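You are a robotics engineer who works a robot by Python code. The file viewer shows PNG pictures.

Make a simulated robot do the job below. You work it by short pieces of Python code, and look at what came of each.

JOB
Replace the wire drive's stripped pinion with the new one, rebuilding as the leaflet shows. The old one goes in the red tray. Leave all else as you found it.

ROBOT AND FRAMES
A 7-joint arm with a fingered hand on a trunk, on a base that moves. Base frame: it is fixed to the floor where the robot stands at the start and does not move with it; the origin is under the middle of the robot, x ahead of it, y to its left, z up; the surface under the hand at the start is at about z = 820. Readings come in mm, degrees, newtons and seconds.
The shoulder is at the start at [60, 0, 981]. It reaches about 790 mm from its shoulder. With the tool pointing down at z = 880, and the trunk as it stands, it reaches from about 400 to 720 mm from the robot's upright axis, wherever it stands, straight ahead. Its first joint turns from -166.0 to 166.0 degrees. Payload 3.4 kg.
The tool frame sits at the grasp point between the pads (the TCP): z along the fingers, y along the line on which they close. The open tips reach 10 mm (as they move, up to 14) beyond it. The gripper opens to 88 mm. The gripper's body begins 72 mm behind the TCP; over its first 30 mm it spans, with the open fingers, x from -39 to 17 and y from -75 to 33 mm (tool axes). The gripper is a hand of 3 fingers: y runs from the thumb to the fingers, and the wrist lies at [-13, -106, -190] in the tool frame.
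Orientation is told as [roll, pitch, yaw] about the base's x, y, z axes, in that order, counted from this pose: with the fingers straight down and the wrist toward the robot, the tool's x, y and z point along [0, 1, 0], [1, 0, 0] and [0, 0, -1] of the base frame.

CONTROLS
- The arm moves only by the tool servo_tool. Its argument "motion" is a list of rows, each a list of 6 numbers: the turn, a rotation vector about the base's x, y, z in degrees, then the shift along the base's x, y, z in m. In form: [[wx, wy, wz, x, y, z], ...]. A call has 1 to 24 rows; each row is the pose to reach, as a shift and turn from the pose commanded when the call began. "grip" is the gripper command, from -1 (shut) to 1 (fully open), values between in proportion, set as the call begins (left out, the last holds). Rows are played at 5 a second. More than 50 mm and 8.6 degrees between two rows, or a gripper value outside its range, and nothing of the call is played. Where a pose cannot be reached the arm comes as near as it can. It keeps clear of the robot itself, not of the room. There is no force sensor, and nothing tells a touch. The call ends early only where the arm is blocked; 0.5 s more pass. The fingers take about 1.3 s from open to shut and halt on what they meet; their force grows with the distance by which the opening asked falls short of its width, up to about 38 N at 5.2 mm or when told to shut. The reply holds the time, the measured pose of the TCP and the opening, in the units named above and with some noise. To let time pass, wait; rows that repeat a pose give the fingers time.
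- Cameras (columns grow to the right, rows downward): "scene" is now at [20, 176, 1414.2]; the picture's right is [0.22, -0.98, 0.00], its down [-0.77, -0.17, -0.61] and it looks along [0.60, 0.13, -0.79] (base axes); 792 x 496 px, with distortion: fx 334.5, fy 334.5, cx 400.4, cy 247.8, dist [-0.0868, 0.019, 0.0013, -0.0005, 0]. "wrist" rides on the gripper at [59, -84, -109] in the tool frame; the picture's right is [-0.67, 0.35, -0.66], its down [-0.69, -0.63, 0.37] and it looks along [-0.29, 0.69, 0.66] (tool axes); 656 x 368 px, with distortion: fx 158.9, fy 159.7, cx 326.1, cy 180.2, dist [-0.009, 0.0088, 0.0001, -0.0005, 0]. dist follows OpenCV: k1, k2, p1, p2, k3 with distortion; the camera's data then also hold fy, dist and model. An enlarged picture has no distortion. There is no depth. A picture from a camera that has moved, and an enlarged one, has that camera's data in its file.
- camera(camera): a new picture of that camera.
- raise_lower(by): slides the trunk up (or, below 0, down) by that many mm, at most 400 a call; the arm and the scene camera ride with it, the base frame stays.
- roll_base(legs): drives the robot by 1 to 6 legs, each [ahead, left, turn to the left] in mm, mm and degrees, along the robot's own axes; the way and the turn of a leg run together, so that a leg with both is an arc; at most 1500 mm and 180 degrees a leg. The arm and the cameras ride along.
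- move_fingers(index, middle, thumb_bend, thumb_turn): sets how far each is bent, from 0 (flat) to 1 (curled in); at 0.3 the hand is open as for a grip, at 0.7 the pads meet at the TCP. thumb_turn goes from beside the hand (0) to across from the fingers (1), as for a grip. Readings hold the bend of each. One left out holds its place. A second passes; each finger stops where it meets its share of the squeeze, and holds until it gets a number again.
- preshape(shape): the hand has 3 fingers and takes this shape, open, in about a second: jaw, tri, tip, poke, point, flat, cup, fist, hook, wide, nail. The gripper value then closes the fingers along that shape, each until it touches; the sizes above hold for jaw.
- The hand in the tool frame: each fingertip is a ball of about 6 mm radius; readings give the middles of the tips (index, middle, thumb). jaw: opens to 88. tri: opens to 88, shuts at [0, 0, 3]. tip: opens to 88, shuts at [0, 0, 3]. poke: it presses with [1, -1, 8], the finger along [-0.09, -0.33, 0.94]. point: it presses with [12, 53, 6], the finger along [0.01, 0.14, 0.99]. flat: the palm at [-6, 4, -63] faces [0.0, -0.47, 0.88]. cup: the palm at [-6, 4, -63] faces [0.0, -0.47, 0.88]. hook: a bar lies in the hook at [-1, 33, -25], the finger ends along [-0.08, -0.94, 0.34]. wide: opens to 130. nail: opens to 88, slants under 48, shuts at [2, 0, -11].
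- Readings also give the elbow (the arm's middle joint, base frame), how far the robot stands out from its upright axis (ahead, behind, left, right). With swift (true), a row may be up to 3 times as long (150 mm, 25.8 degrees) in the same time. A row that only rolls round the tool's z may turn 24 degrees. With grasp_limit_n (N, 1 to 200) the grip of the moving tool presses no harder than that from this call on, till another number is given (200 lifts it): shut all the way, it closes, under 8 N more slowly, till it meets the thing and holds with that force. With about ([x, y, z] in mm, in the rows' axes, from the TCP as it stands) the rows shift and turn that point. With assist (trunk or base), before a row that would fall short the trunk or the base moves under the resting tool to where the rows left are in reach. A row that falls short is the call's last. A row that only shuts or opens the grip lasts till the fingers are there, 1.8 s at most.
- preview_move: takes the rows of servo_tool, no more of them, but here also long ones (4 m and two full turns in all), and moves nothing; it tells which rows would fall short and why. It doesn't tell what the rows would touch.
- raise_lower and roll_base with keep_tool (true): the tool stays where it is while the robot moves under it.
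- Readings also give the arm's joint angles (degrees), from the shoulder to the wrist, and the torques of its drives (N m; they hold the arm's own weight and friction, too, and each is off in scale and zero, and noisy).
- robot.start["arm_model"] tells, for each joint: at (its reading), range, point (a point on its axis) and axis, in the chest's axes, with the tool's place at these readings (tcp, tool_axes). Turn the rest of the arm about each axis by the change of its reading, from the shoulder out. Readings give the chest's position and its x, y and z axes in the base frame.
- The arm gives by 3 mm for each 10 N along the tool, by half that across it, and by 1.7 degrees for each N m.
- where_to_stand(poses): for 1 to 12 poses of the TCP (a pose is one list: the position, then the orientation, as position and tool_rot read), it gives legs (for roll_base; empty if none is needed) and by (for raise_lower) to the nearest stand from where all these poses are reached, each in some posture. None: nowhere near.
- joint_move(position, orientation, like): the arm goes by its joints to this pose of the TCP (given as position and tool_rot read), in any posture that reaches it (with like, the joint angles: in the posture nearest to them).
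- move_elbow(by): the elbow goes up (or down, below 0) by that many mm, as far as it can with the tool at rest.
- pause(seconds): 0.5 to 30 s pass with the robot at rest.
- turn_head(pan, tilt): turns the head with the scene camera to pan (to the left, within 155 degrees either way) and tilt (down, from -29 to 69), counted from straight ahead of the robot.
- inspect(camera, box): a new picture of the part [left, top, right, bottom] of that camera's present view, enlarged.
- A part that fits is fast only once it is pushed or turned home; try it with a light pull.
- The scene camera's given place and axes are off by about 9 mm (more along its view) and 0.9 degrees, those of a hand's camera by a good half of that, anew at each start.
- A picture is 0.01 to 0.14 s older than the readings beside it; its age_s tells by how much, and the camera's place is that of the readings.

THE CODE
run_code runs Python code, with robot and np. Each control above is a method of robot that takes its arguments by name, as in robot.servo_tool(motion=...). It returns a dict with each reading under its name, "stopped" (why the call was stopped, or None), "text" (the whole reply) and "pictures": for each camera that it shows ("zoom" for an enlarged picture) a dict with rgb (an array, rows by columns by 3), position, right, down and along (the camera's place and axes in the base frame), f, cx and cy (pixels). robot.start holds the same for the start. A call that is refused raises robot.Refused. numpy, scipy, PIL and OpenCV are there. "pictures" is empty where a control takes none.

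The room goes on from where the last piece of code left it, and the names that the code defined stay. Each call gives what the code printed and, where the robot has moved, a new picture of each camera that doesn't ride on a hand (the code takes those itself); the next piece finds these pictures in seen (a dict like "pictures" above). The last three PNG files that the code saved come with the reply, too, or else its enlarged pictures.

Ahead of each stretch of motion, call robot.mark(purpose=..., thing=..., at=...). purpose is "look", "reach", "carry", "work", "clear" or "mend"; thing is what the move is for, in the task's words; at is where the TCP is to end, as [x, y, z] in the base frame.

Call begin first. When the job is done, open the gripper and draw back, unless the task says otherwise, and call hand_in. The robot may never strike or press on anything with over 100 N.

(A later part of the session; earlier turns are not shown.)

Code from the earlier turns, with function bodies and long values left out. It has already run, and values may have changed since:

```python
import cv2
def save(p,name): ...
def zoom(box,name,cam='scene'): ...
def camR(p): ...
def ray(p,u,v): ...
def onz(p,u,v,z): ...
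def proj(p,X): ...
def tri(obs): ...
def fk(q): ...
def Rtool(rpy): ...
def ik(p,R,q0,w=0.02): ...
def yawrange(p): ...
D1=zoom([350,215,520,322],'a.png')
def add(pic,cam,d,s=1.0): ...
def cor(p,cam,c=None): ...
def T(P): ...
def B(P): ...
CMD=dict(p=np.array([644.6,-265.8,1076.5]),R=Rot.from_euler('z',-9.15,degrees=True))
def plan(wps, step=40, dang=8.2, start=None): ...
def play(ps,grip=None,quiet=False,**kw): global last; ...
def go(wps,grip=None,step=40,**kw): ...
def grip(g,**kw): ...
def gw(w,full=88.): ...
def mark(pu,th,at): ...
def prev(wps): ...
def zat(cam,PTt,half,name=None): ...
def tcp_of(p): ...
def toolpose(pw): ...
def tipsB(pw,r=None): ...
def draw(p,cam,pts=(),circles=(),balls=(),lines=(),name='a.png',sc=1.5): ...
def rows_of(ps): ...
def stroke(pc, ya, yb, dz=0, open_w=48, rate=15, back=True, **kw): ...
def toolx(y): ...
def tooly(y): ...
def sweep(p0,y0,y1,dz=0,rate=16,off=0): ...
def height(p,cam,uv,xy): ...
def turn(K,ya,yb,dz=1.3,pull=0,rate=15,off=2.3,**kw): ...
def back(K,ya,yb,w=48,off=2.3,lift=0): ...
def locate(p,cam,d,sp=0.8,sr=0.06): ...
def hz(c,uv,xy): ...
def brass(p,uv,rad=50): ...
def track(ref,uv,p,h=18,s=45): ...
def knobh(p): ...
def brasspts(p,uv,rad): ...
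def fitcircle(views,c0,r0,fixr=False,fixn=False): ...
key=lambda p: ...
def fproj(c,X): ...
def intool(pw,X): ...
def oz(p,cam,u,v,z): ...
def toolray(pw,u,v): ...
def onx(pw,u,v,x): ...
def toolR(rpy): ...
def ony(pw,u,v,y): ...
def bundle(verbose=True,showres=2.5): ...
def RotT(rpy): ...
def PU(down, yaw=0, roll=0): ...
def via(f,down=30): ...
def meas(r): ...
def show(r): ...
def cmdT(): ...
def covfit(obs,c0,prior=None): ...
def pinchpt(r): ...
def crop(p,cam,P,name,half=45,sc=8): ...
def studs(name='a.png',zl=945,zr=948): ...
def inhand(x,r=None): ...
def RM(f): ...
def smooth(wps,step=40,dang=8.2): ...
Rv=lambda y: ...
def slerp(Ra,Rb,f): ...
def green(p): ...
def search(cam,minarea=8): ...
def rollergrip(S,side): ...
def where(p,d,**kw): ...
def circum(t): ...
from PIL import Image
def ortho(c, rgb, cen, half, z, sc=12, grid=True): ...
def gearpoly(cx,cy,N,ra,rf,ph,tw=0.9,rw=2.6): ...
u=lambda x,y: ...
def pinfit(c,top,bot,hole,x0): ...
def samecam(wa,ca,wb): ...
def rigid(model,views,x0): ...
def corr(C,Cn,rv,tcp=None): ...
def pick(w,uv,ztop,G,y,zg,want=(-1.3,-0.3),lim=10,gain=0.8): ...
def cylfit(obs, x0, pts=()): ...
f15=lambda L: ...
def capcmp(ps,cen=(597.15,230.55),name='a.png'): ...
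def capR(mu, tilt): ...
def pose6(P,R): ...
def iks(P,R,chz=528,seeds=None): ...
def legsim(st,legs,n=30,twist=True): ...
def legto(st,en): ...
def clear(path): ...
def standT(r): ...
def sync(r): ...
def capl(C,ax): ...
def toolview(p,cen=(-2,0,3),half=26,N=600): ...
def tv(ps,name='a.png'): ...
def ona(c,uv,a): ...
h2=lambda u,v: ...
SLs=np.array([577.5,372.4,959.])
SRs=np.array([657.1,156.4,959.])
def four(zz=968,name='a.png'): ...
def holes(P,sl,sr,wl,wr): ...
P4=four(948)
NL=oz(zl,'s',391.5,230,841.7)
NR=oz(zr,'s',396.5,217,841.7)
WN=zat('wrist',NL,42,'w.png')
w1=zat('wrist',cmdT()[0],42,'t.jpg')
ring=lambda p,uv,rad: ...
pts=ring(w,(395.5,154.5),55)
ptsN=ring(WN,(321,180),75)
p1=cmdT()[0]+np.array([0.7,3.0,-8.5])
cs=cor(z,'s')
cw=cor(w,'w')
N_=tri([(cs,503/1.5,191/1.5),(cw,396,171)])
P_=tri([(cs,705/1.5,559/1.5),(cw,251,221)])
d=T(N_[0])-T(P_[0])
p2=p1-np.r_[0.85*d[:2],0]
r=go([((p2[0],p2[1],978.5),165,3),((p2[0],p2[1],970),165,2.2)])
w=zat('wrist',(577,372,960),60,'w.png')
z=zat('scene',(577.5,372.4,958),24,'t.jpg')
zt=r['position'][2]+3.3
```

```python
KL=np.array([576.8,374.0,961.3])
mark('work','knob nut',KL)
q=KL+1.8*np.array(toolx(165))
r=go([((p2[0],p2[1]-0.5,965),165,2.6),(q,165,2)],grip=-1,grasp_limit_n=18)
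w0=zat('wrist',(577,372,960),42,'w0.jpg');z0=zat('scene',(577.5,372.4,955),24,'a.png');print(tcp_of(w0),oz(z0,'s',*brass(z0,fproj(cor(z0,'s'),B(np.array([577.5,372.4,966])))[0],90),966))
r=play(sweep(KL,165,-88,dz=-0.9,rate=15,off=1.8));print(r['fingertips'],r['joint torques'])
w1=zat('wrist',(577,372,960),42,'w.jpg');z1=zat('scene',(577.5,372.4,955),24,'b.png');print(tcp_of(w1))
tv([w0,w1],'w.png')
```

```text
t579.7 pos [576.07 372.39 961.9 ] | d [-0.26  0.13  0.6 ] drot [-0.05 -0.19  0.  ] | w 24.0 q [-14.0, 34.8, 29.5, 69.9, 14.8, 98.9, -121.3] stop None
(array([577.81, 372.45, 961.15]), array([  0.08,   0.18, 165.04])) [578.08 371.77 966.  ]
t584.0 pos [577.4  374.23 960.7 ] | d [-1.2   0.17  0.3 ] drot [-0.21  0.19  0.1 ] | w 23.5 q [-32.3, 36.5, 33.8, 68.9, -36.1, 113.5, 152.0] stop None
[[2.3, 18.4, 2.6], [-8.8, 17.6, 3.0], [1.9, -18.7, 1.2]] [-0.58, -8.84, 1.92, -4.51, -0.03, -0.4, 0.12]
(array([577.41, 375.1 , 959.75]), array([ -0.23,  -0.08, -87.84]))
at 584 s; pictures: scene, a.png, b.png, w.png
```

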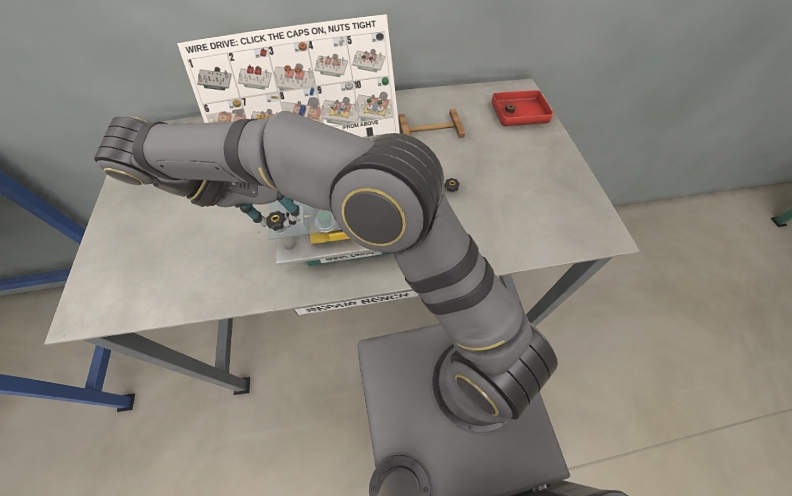

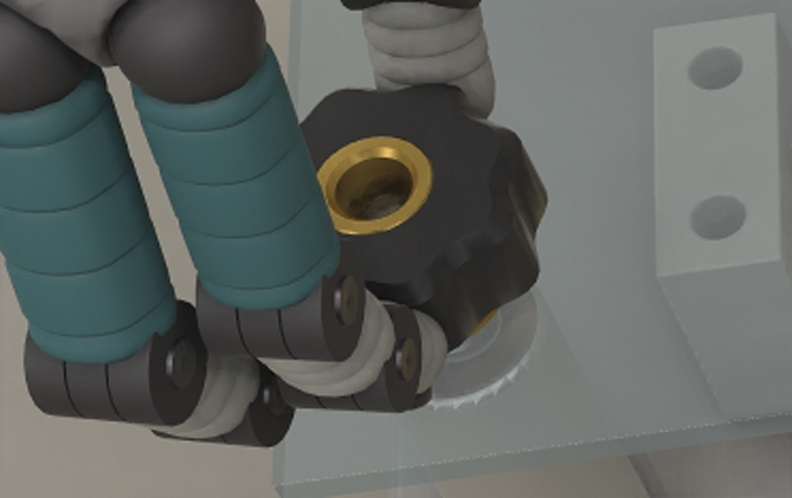

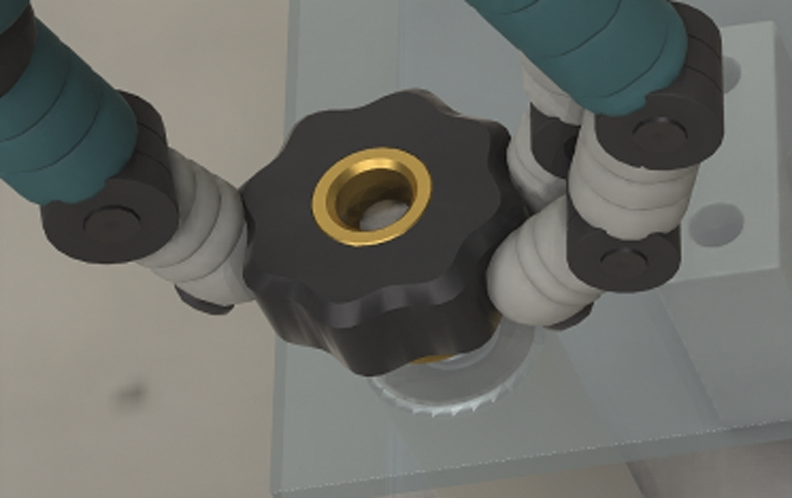

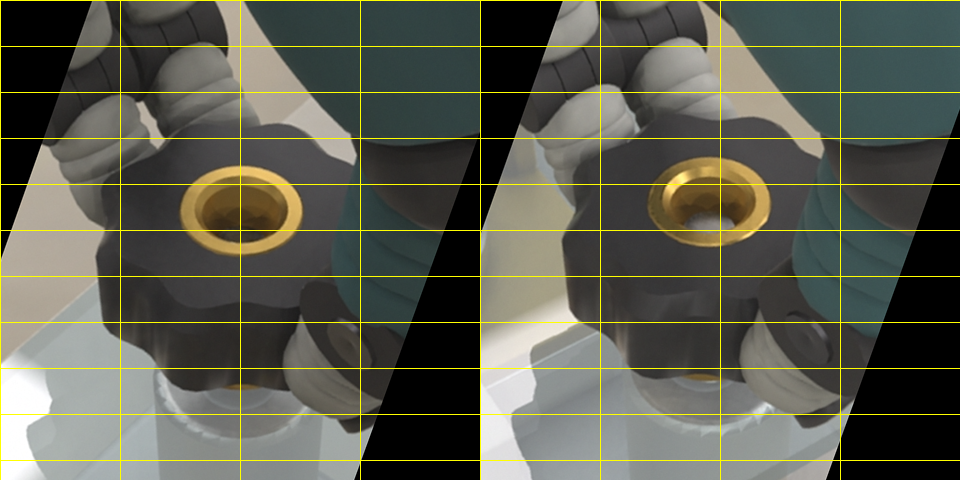

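```python
def nuth(z,S_,zz=964):
    c=cor(z,'s');uv0=fproj(c,B(np.array([S_[0],S_[1],zz])))[0];pts=brasspts(z,uv0,95);(u,v),ax,an=cv2.fitEllipse(pts.astype(np.float32));return hz(c,(u,v),S_[:2]),np.round(ax)
print('stud top',hz(cor(P4['sl'],'s'),(369,180),SLs[:2]),hz(cor(P4['sr'],'s'),(1192-792,181),SRs[:2]))
print(nuth(z0,SLs),nuth(z1,SLs))
def stroke(K,ya,yb,S_,dz=-0.9,lim=18,off=1.8,rate=15):
    # open, swing back yb->ya, grip, turn ya->yb
    play([(CMD['p'],CMD['R'])]+sweep(K,yb,ya,rate=22,off=off),grip=gw(46),quiet=True)
    r=play([(CMD['p'],CMD['R'])],grip=-1,grasp_limit_n=lim,quiet=True)
    w0=zat('wrist',(S_[0],S_[1],960),42,'w0.jpg')
    r=play(sweep(K,ya,yb,dz=dz,rate=rate,off=off));print(r['fingertips'],r['joint torques'])
    w1=zat('wrist',(S_[0],S_[1],960),42,'w.jpg');z1=zat('scene',(S_[0],S_[1],955),24,'b.png')
    tv([w0,w1],'w.png')
    try: print(nuth(z1,S_))
    except Exception as e: print('no ring',e)
    return z1
KL[2]=960.8
z1=stroke(KL,165,-88,SLs)
```

```text
stud top [577.72 371.9  961.12] [657.05 156.05 960.61]
(array([577.68, 371.98, 966.37]), array([ 94., 123.])) (array([577.68, 371.97, 965.58]), array([ 94., 125.]))
t594.7 pos [579.79 373.2  959.6 ] | d [ 1.19 -0.86 -0.3 ] drot [ 0.01 -0.2   0.2 ] | w 21.6 q [-34.8, 35.2, 29.1, 69.6, -34.2, 111.8, 150.7] stop None
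[[6.5, 16.7, 2.5], [-9.2, 16.5, 2.6], [-0.5, -19.0, 2.2]] [-2.29, -9.77, 3.13, -4.89, 0.67, -0.5, 0.05]
(array([577.67, 372.01, 964.67]), array([ 94., 124.]))
at 595 s; pictures: scene, b.png, w.png
```

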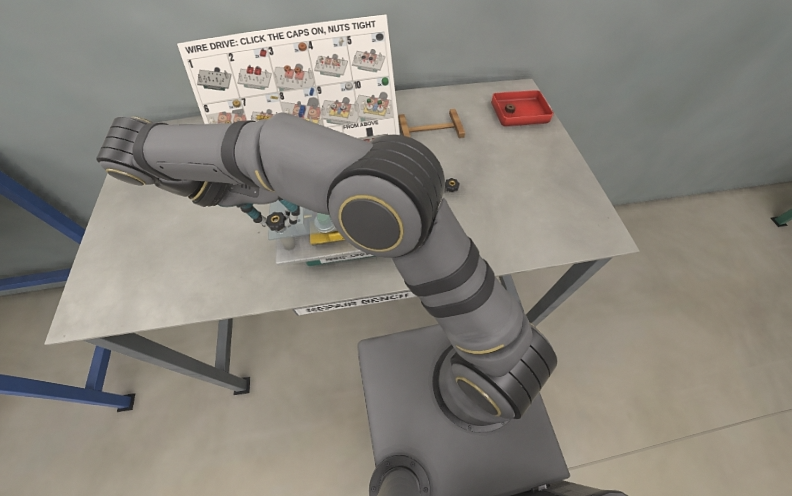

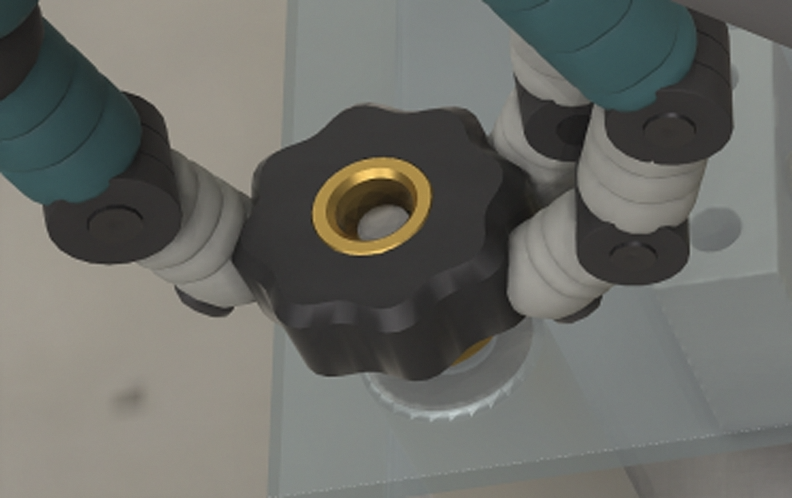

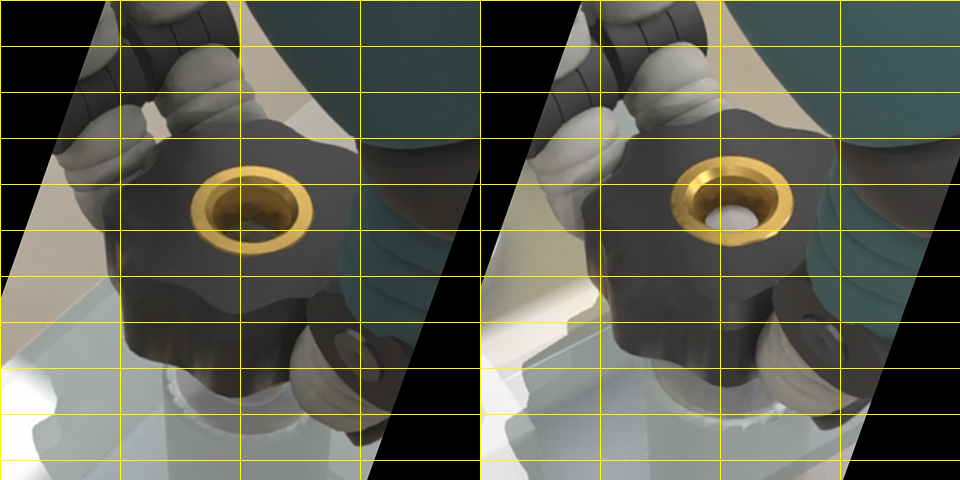

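```python
KL[2]=960.0
z1=stroke(KL,165,-88,SLs,lim=22)
```

```text
t605.6 pos [578.51 373.6  957.1 ] | d [-0.09 -0.46 -2.  ] drot [-0.19 -0.31  0.  ] | w 20.8 q [-36.6, 34.8, 26.2, 69.8, -32.8, 111.3, 150.4] stop None
[[3.0, 18.3, 2.2], [-9.5, 15.2, 3.3], [-0.8, -17.5, 1.2]] [-1.54, -10.7, 2.58, -6.07, 0.06, -0.62, 0.15]
(array([577.68, 371.98, 963.84]), array([ 94., 124.]))
at 606 s; pictures: scene, b.png, w.png
```

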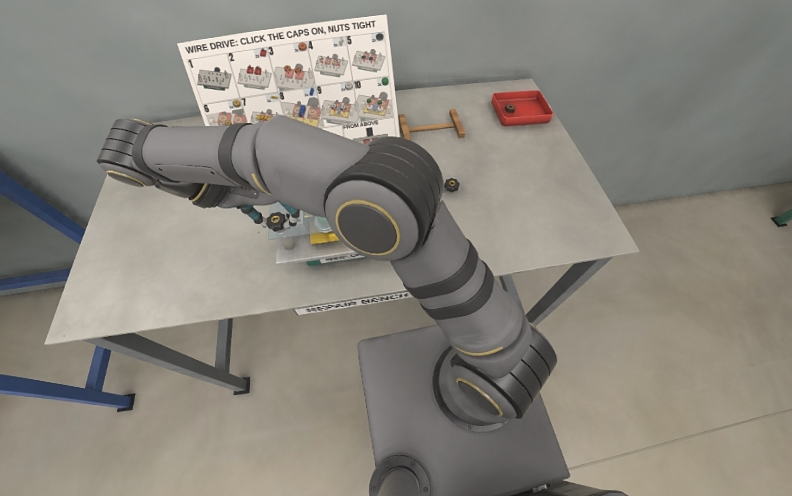

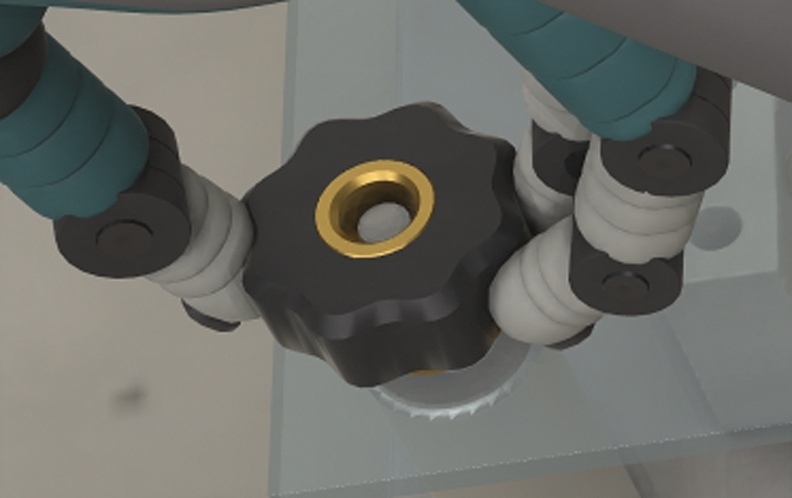

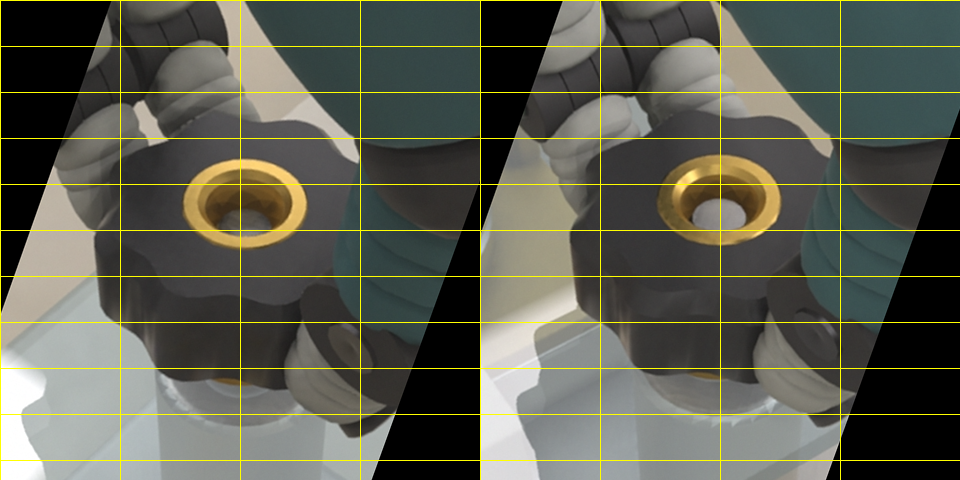

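```python
outs=[]
for k in ('D1','S3','S4','S5','S6','S7','S8','S9','S10','Sr'):
    p=globals()[k];c=cor(p,'s');row=[k]
    for S_ in (SLs,SRs):
        uv0=fproj(c,B(np.array([S_[0],S_[1],964])))[0];H,W=p['rgb'].shape[:2]
        try:
            pts=brasspts(p,uv0,p['f']/4742*85);(u,v),ax,an=cv2.fitEllipse(pts.astype(np.float32));row.append((np.round(hz(c,(u,v),S_[:2]),2),np.round(ax)))
        except Exception as e: row.append(None)
    print(row)
Image.fromarray(np.hstack([crop(D1,'s',(577.5,372.4,958),None,45,7),crop(D1,'s',(657.1,156.4,958),None,45,7)])).save('a.png')
```

```text
['D1', (array([577.65, 372.02, 962.24]), array([28., 37.])), (array([657.01, 155.96, 961.94]), array([25., 36.]))]
['S3', None, (array([657.  , 155.93, 962.21]), array([32., 47.]))]
['S4', None, (array([657.02, 156.04, 962.12]), array([33., 46.]))]
['S5', None, (array([657.01, 155.98, 962.07]), array([33., 46.]))]
['S6', None, (array([658.07, 161.38, 962.77]), array([ 8., 20.]))]
['S7', None, None]
['S8', None, (array([657.02, 156.  , 963.82]), array([33., 47.]))]
['S9', None, (array([655.65, 150.13, 964.14]), array([ 4., 11.]))]
['S10', None, (array([657.01, 156.  , 964.68]), array([33., 47.]))]
['Sr', None, None]
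at 606 s; pictures: a.png
```

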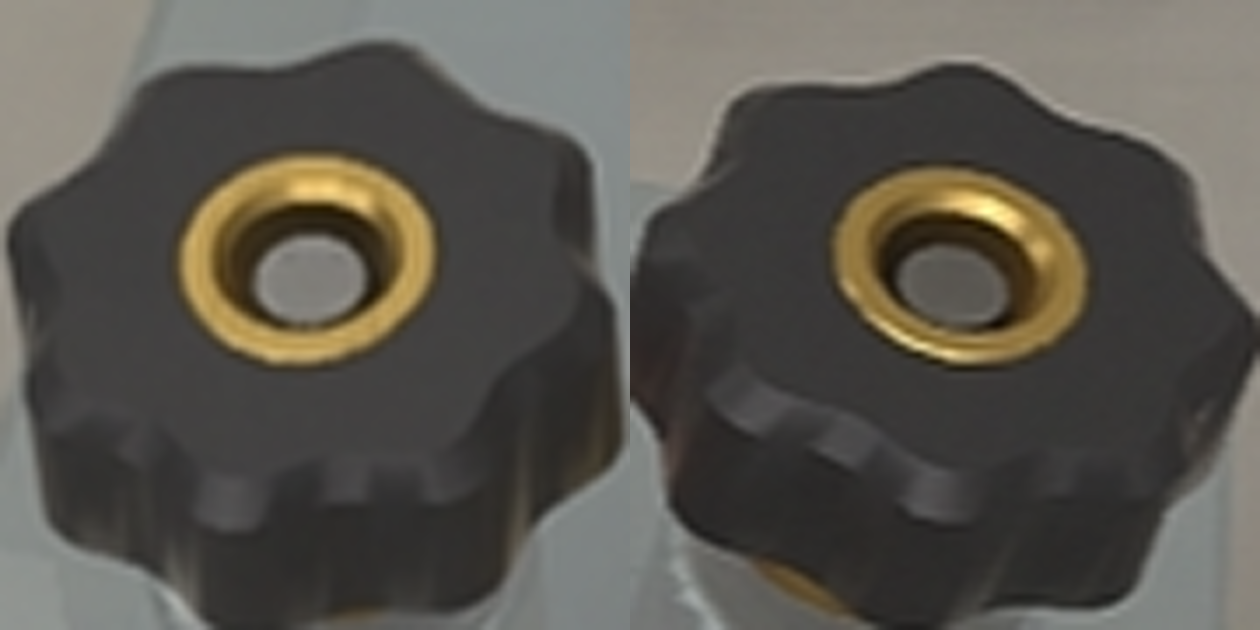

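```python
def sweep2(K,ya,yb,ym,dz,off=1.8,r1=15,r2=6):
    ys=[ya];y_=ya;first=True
    while y_>yb+1e-6:
        st=(r1*0.4 if first else (r1 if y_-r1>=ym else r2));first=False
        y_=max(yb,y_-st);ys.append(y_)
    return [(B(np.array(K,float)+[0,0,dz*(ya-y_)/(ya-yb)]+off*np.array(toolx(y_))),RotT(y_)) for y_ in ys[1:]]
KL[2]=959.3
play([(CMD['p'],CMD['R'])]+sweep(KL,-88,165,rate=22,off=1.8),grip=gw(46),quiet=True)
r=play([(CMD['p'],CMD['R'])],grip=-1,grasp_limit_n=200,quiet=True);print(r['fingertips'])
w0=zat('wrist',(577,372,960),42,'w0.jpg')
r=play(sweep2(KL,165,-88,-10,-0.8));print(r['fingertips'],r['joint torques'])
w1=zat('wrist',(577,372,960),42,'w.jpg');z1=zat('scene',(577.5,372.4,955),24,'b.png')
tv([w0,w1],'w.png');print(nuth(z1,SLs))
```

```text
[[5.3, 15.6, 2.5], [-8.6, 15.3, 3.2], [-0.4, -21.1, 2.4]]
t618.5 pos [577.5  372.32 958.2 ] | d [-1.1  -1.74 -0.3 ] drot [-0.3  -0.01 -0.2 ] | w 18.9 q [-38.5, 34.3, 23.2, 69.7, -31.4, 111.1, 149.3] stop None
[[5.8, 16.3, 2.8], [-8.6, 15.3, 3.2], [0.7, -18.9, 2.1]] [-0.34, -9.97, 1.08, -6.38, -0.49, -1.34, 0.24]
(array([577.64, 372.07, 962.91]), array([ 94., 124.]))
at 618 s; pictures: scene, b.png, w.png
```

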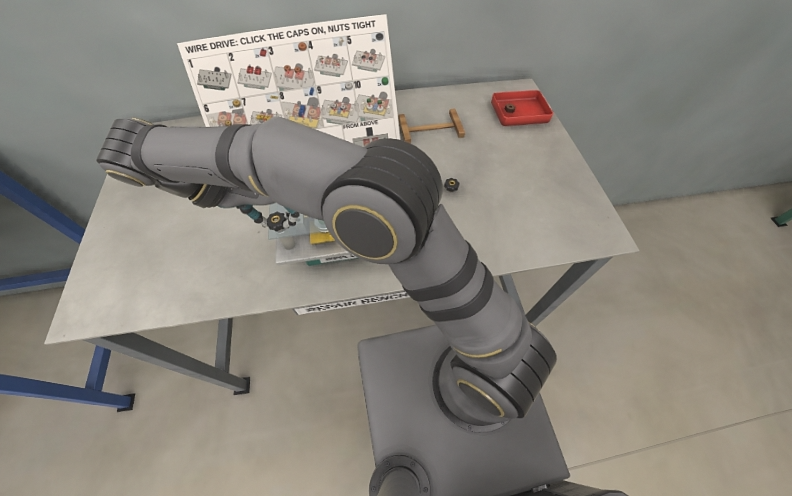

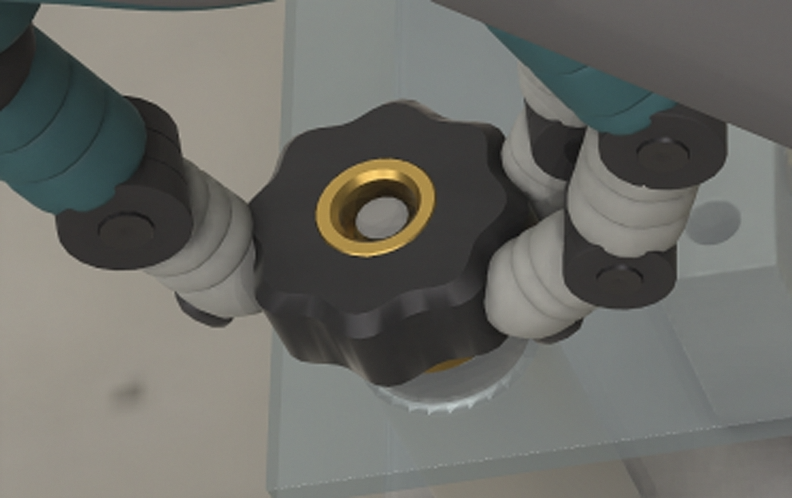

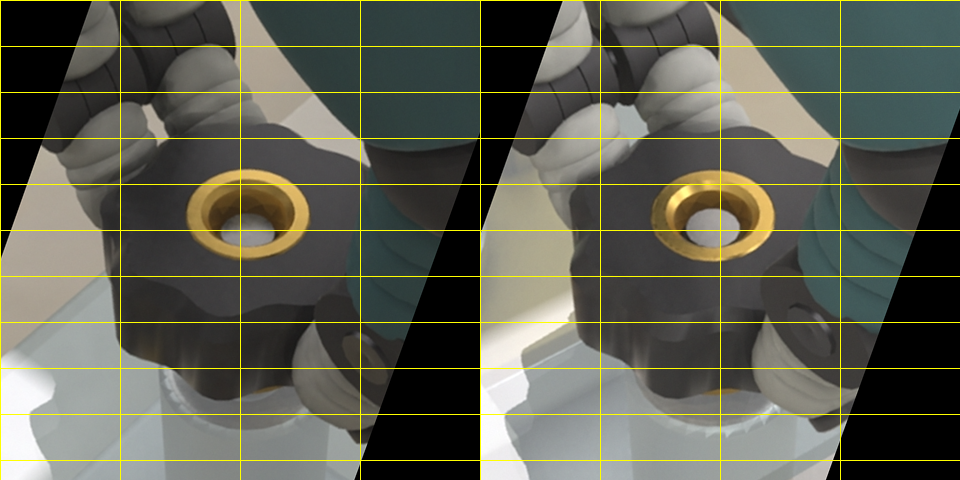

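```python
def nutcmp(ps,S_,zs,name='a.png'):
    out=[]
    for p,zz in zip(ps,zs):
        im,f=ortho(cor(p,'s'),p['rgb'],S_[:2],(19,19),zz,sc=16)
        im=np.clip((im/255.)**0.6*255,0,255).astype(np.uint8).copy()
        for rr in (2.7,6.6,16):cv2.circle(im,f(S_[:2]),int(rr*16*16),(0,255,255),1,cv2.LINE_AA,4)
        out.append(im)
    Image.fromarray(np.hstack(out)).save(name)
nutcmp([D1,z1],np.array([577.65,372.03]),[962.24,962.91])
```

```text
at 618 s; pictures: a.png
```

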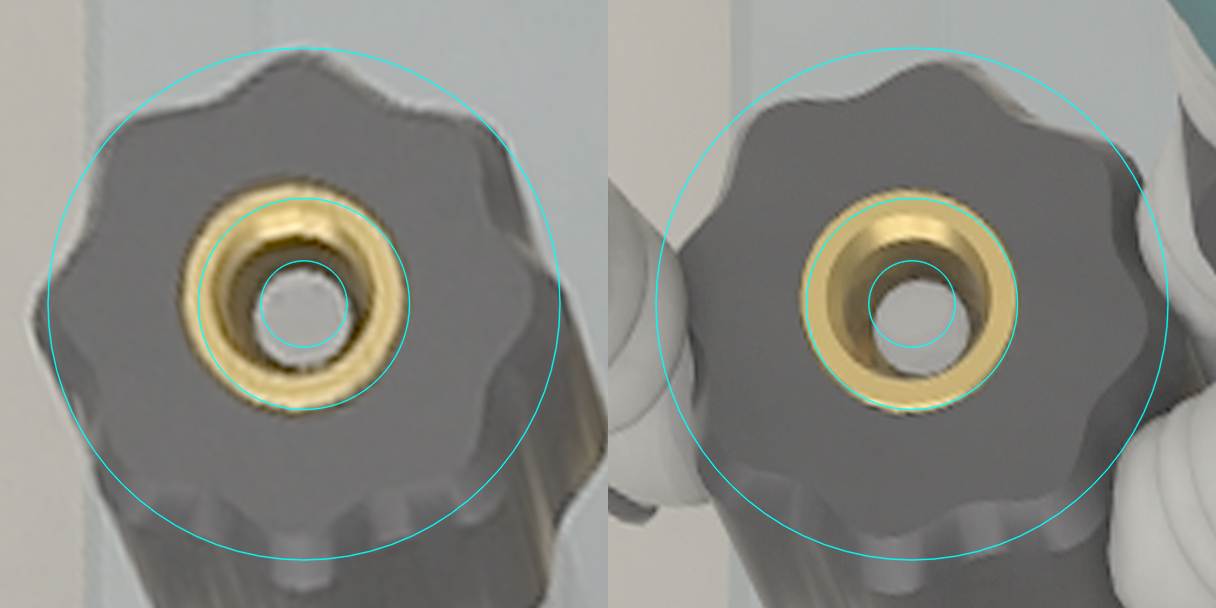

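```python
KL[2]=958.8
play([(CMD['p'],CMD['R'])]+sweep(KL,-88,90,rate=22,off=1.8),grip=gw(46),quiet=True)
r=play([(CMD['p'],CMD['R'])],grip=-1,grasp_limit_n=200,quiet=True);print(r['fingertips'],r['joint torques'])
w0=zat('wrist',(577,372,960),42,'w0.jpg')
r=play(sweep2(KL,90,-10,60,-0.3,r1=10,r2=7));print(r['fingertips'],r['joint torques'])
w1=zat('wrist',(577,372,960),42,'w.jpg')
tv([w0,w1],'w.png')
```

```text
[[6.2, 15.1, 3.2], [-8.9, 18.3, 3.3], [-0.2, -18.0, 1.6]] [0.59, -7.15, -0.4, -6.5, 0.51, -0.73, 0.04]
t627.7 pos [579.07 377.64 958.4 ] | d [ 1.96  1.87 -0.1 ] drot [ 0.19 -0.64  0.1 ] | w 19.2 q [-26.4, 3.9, 31.3, 109.6, -43.5, 59.9, 89.8] stop None
[[5.1, 14.0, 3.3], [-8.9, 18.3, 3.3], [-1.1, -17.4, 1.6]] [1.54, -6.05, -1.44, -4.64, -0.8, 1.29, 0.03]
at 628 s; pictures: scene, w.png
```

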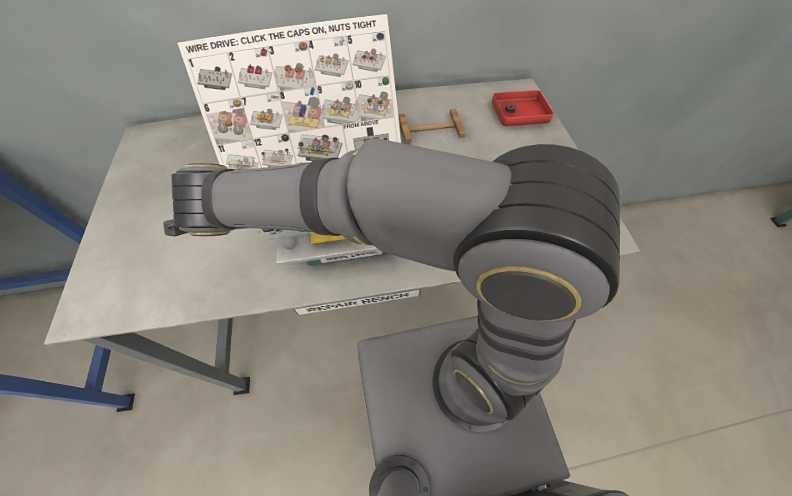

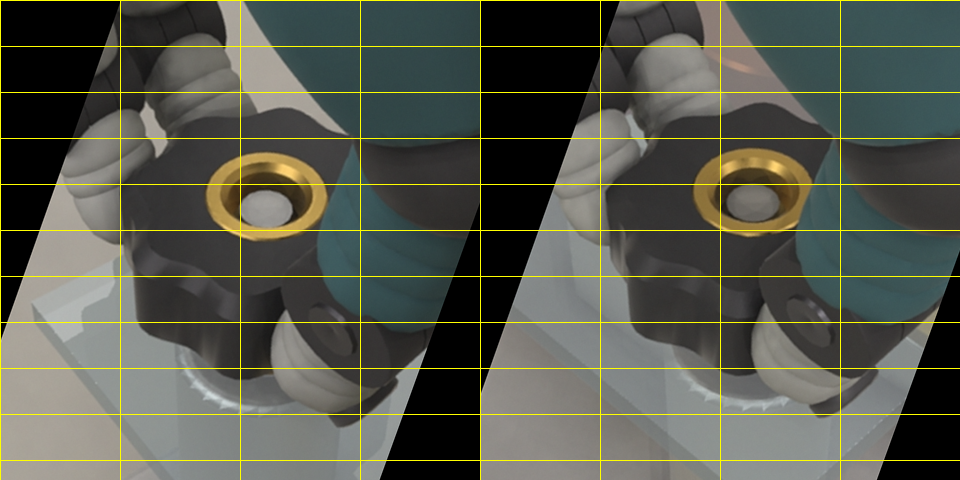

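```python
KL[2]=958.5
r=play(sweep2(KL,-10,-88,0,-0.2,r1=10,r2=6));print(r['fingertips'],r['joint torques'])
w2=zat('wrist',(577,372,960),42,'w.jpg');z2=zat('scene',(577.5,372.4,955),24,'b.png')
tv([w0,w1,w2],'w.png');h_=nuth(z2,SLs);print(h_)
nutcmp([z1,z2],np.array([577.65,372.03]),[962.91,h_[0][2]])
```

```text
t630.9 pos [585.99 373.09 957.1 ] | d [ 7.39 -0.98 -1.2 ] drot [-0.17 -0.71  0.6 ] | w 17.6 q [-39.1, 34.4, 22.0, 69.1, -32.1, 110.4, 148.2] stop None
[[6.5, 10.3, 2.5], [-8.7, 19.1, 3.1], [-6.0, -17.2, 1.1]] [-2.51, -10.58, 3.48, -3.23, 2.05, 2.57, 0.17]
(array([577.66, 372.03, 962.38]), array([ 95., 124.]))
at 631 s; pictures: scene, b.png, w.png, a.png
```

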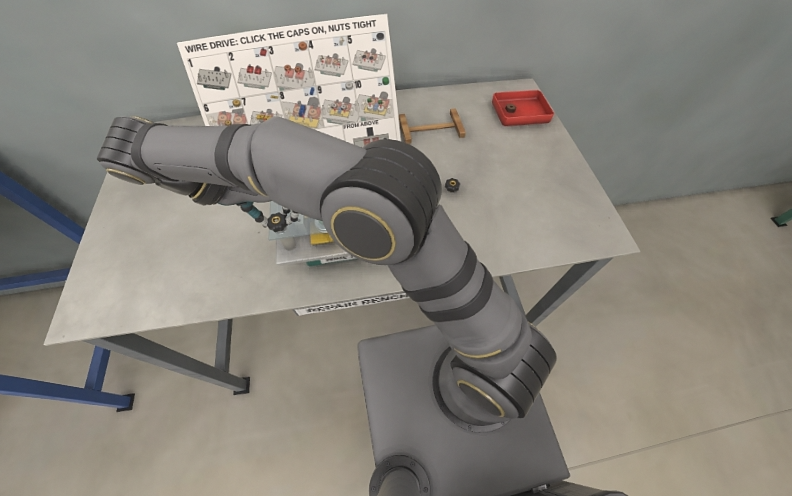

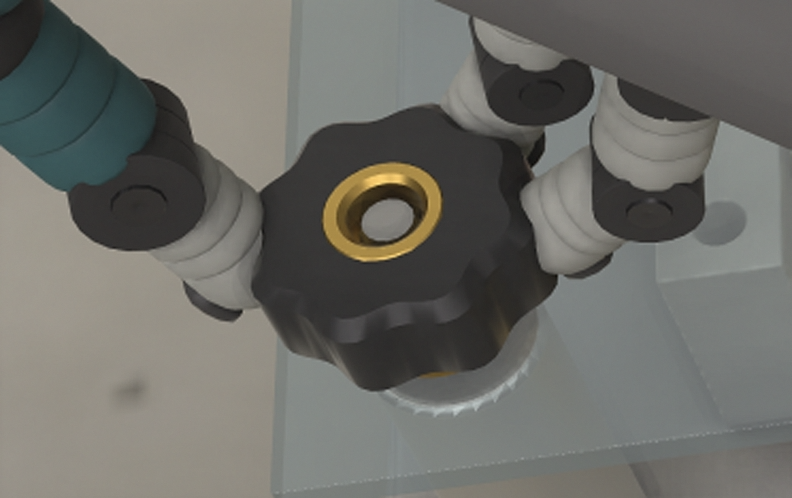

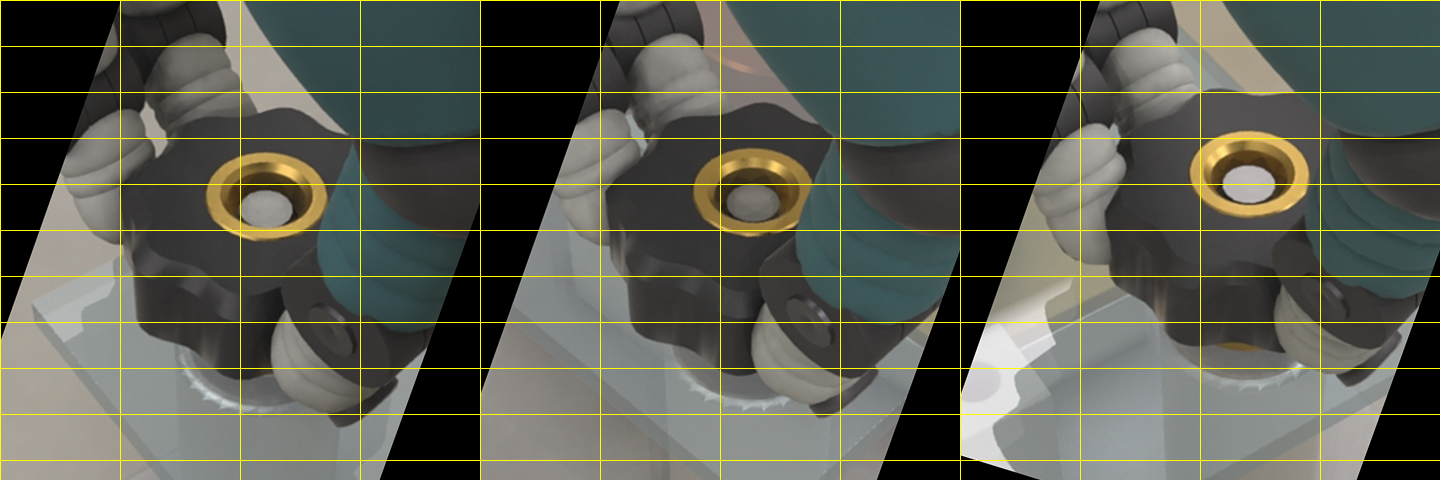

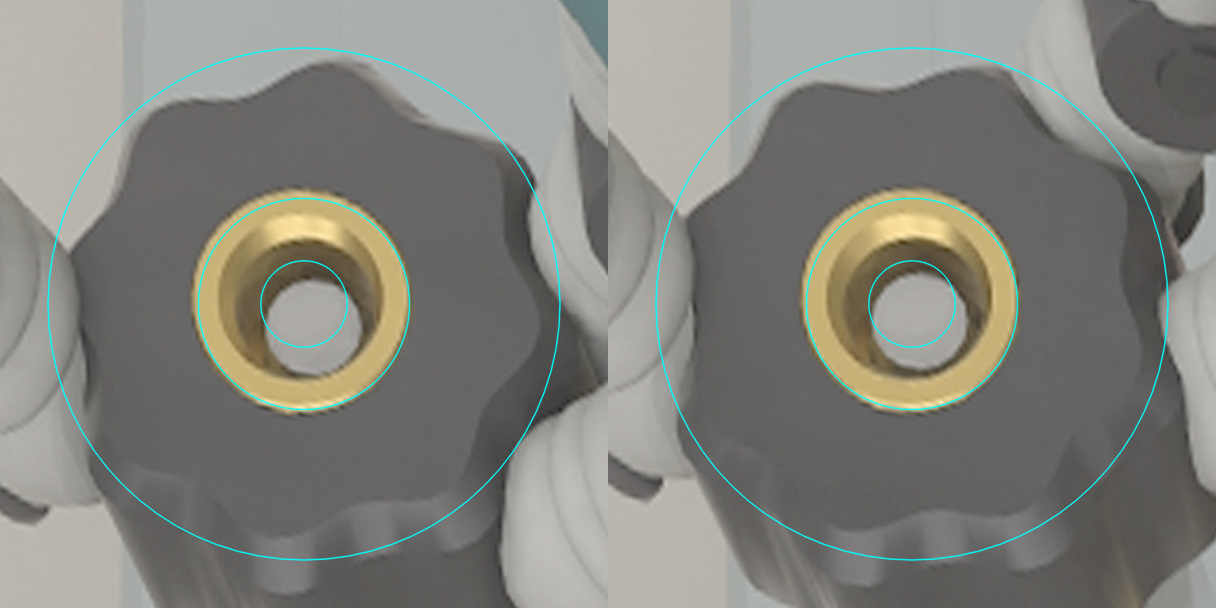

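```python
KL=np.array([577.3,373.6,958.3])
play([(CMD['p'],CMD['R'])]*2+sweep(KL,-88,-50,rate=16,off=0.8),grip=gw(46),quiet=True)
r=play([(CMD['p'],CMD['R'])],grip=-1,grasp_limit_n=200);print(r['fingertips'],r['joint torques'])
w0=zat('wrist',(577,372,960),42,'w0.jpg')
r=play(sweep2(KL,-50,-82,0,0,off=0.8,r1=10,r2=4.5));print(r['fingertips'],r['joint torques'])
w1=zat('wrist',(577,372,960),42,'w.jpg');z3=zat('scene',(577.5,372.4,955),24,'b.png')
tv([w0,w1],'w.png');h_=nuth(z3,SLs);print(h_)
nutcmp([z2,z3],np.array([577.65,372.03]),[962.38,h_[0][2]])
```

```text
t635.5 pos [576.79 374.23 957.5 ] | d [-1.13  0.12 -0.8 ] drot [-0.29 -0.12 -0.3 ] | w 22.4 q [-36.6, 20.4, 26.5, 90.2, -42.0, 90.7, 122.1] stop None
[[9.9, 18.6, 3.4], [-8.1, 18.4, 2.8], [0.2, -16.6, 2.0]] [0.2, -9.65, 0.66, -6.23, -1.12, -0.97, 0.13]
t637.5 pos [580.93 374.29 956.9 ] | d [ 2.84  0.58 -1.4 ] drot [-0.46 -0.27  1.1 ] | w 19.0 q [-40.3, 32.1, 21.3, 72.6, -33.6, 107.6, 143.2] stop None
[[7.2, 14.4, 2.3], [-9.3, 19.2, 2.5], [-9.0, -17.2, 0.5]] [-1.18, -11.0, 1.83, -4.74, 0.86, 1.69, 0.37]
(array([577.69, 371.97, 962.42]), array([ 94., 124.]))
at 638 s; pictures: scene, b.png, w.png, a.png
```

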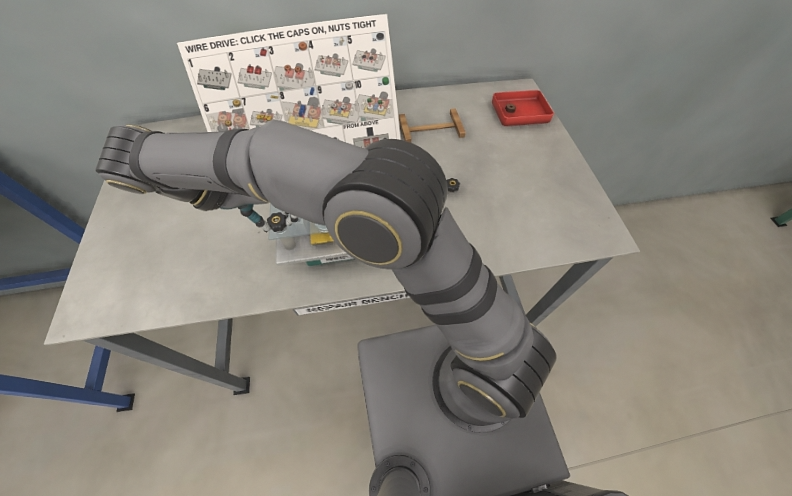

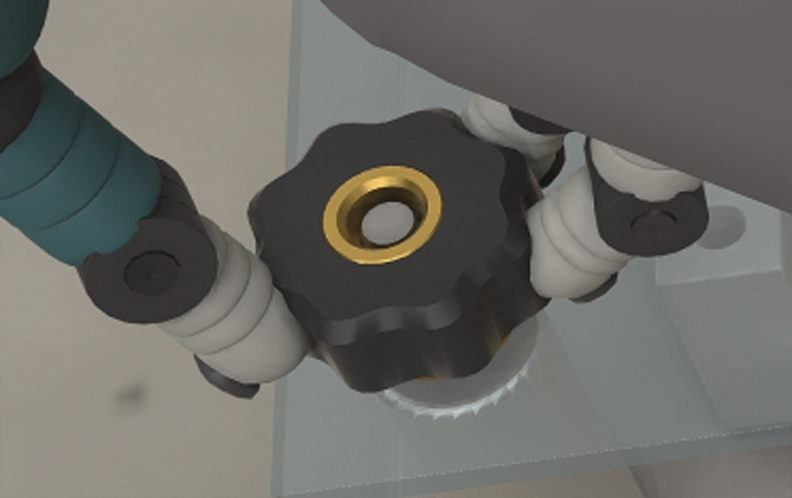

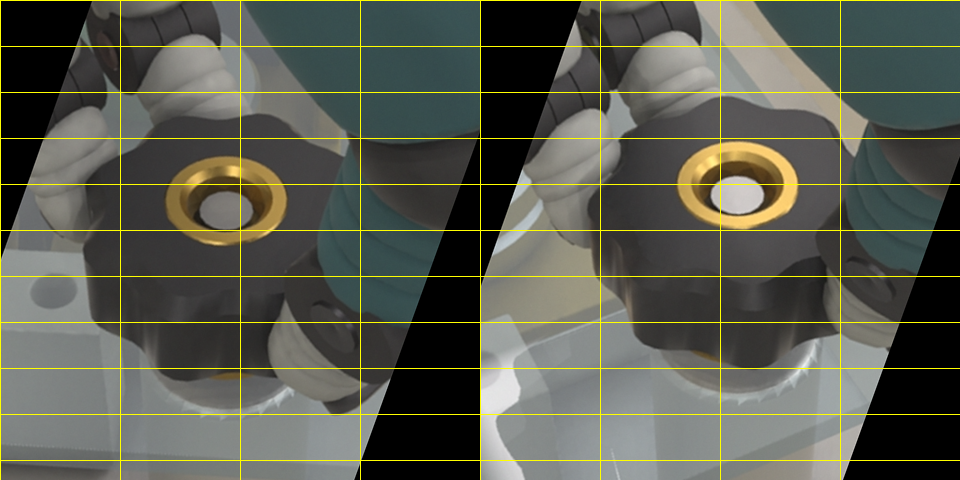

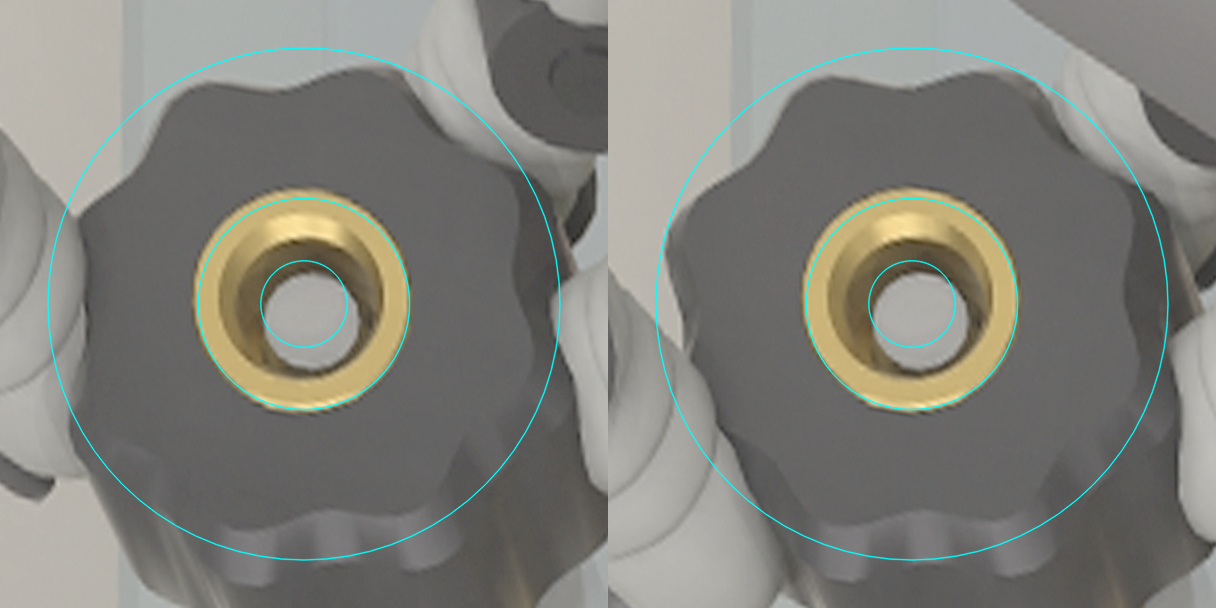

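```python
yp=110
GR=NR+1.7*np.array(toolx(yp));GR[2]=838.6
mark('clear','knob nut',(578,372,990))
r=play([(CMD['p'],CMD['R'])]*2,grip=gw(47),quiet=True)
wps=[((578,373,985),-78,14),((600,300,1005),-20,30),((650,150,1005),60,30),((698,45,950),105,30),((GR[0],GR[1],885),yp,25),((GR[0],GR[1],858),yp,11)]
prev(wps+[((GR[0],GR[1],838),yp),((700,40,940),120),((660,150,1005),150),((657,156,962),150),((657,156,962),60),((657,156,962),-30),((657,156,962),-110)])
mark('reach','knob nut',GR)
ps=plan(wps,dang=12)
try: r=play(ps)
except robot.Refused as e:
    print(e);r=go(wps)
w=zat('wrist',NR,50,'w.png');print(tcp_of(w),GR)
z=zat('scene',(617,264,940),105,'a.png')
```

```text
every row is in reach
fingertips at the last pose, as now bent (base frame): [[664.0, 20.0, 958.0], [651.0, 27.0, 958.0], [688.0, 77.0, 959.0]]
row 3 steps farther than a row can; nothing moved
t646.9 pos [702.62  22.02 855.5 ] | d [-0.28 -0.85 -2.5 ] drot [-0.07  0.19 -0.2 ] | w 47.3 q [-6.3, 47.5, -42.5, 76.8, 52.2, 99.7, -148.6] stop None
(array([703.32,  22.47, 856.81]), array([  0.21,  -0.03, 109.83])) [702.9   22.87 838.6 ]
at 647 s; pictures: scene, w.png, a.png
```

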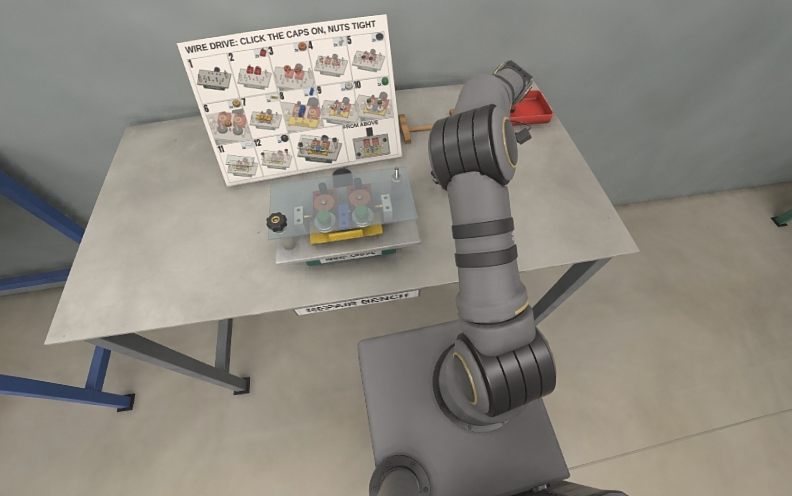

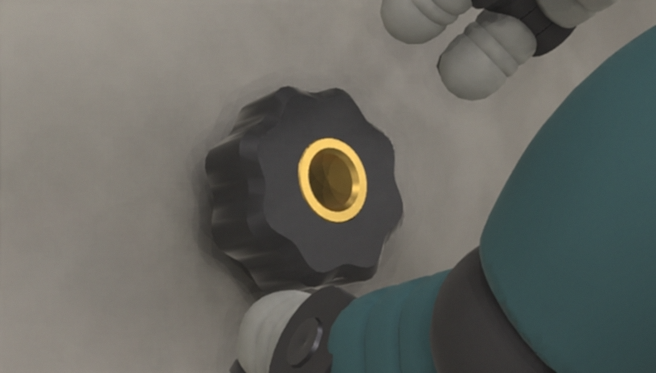

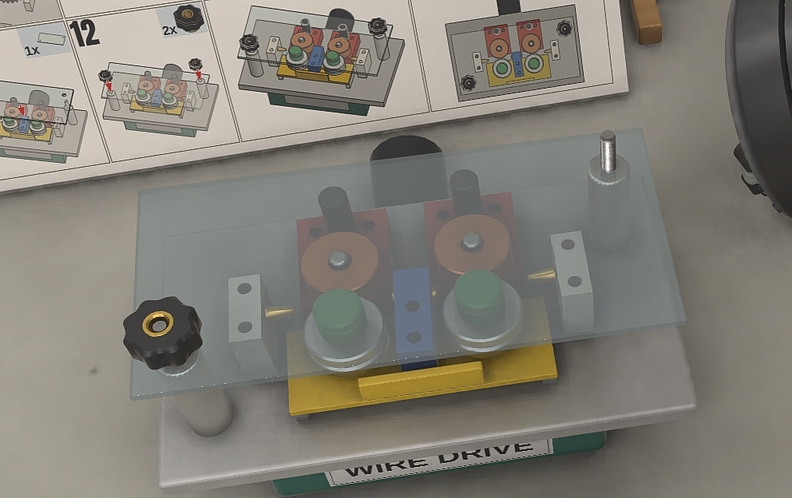

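```python
G2=pick(w,(333,180),841.7,GR.copy(),110,839.2,want=(-1.5,-0.3),lim=10,gain=0.7)
WN=zat('wrist',NR,42,'t.jpg');print(tcp_of(WN))
y=150
K=SRs+1.7*np.array(toolx(y))+0.3*np.array(tooly(y))
mark('carry','knob nut',(K[0],K[1],963))
r=go([((G2[0],G2[1],856),110,9),((700,35,935),116,30),((680,95,1000),135,30),((660,148,1010),149,22),((K[0],K[1],1000),y,10),((K[0],K[1],987),y,6.5)])
print(r['fingertips'],T(r['elbow']))
w=zat('wrist',(657,156,970),60,'w.png');print(tcp_of(w))
z=zat('scene',(657.1,156.4,968),24,'a.png')
w1=zat('wrist',cmdT()[0],42,'t.jpg')
tv([WN,w1],'b.png')
```

```text
[704.15  25.26 841.7 ] [-1.78  2.34 15.12]
t648.1 pos [703.08  22.3  839.5 ] | d [ 0.62 -2.38  0.3 ] drot [-0.03  0.09 -0.2 ] | w 47.3 q [-6.2, 48.8, -41.5, 78.0, 52.6, 97.5, -149.7] stop None
t649.9 pos [703.16  22.41 839.6 ] | d [ 0.71 -2.27  0.4 ] drot [-0.16  0.15 -0.2 ] | w 24.7 q [-6.2, 48.8, -41.5, 77.9, 52.6, 97.5, -149.7] stop None
 tips [[5.0, 18.0, 2.4], [-10.0, 17.2, 3.0], [0.1, -19.8, 1.7]] bend [0.59, 0.59, 0.58, 1.0]
(array([702.54,  24.03, 838.45]), array([  0.09,   0.03, 109.87]))
t653.6 pos [657.25 156.39 985.8 ] | d [ 1.26  1.32 -1.2 ] drot [ 0.46  0.2  -0.  ] | w 25.7 q [0.6, 28.4, 3.2, 70.9, 20.4, 111.2, -143.0] stop None
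[[5.0, 18.0, 2.4], [-9.6, 16.0, 3.3], [1.1, -19.8, 1.7]] [ 445.09   88.4  1190.  ]
(array([657.99, 155.52, 984.85]), array([ -0.25,  -0.22, 149.94]))
at 654 s; pictures: scene, w.png, a.png, b.png
```

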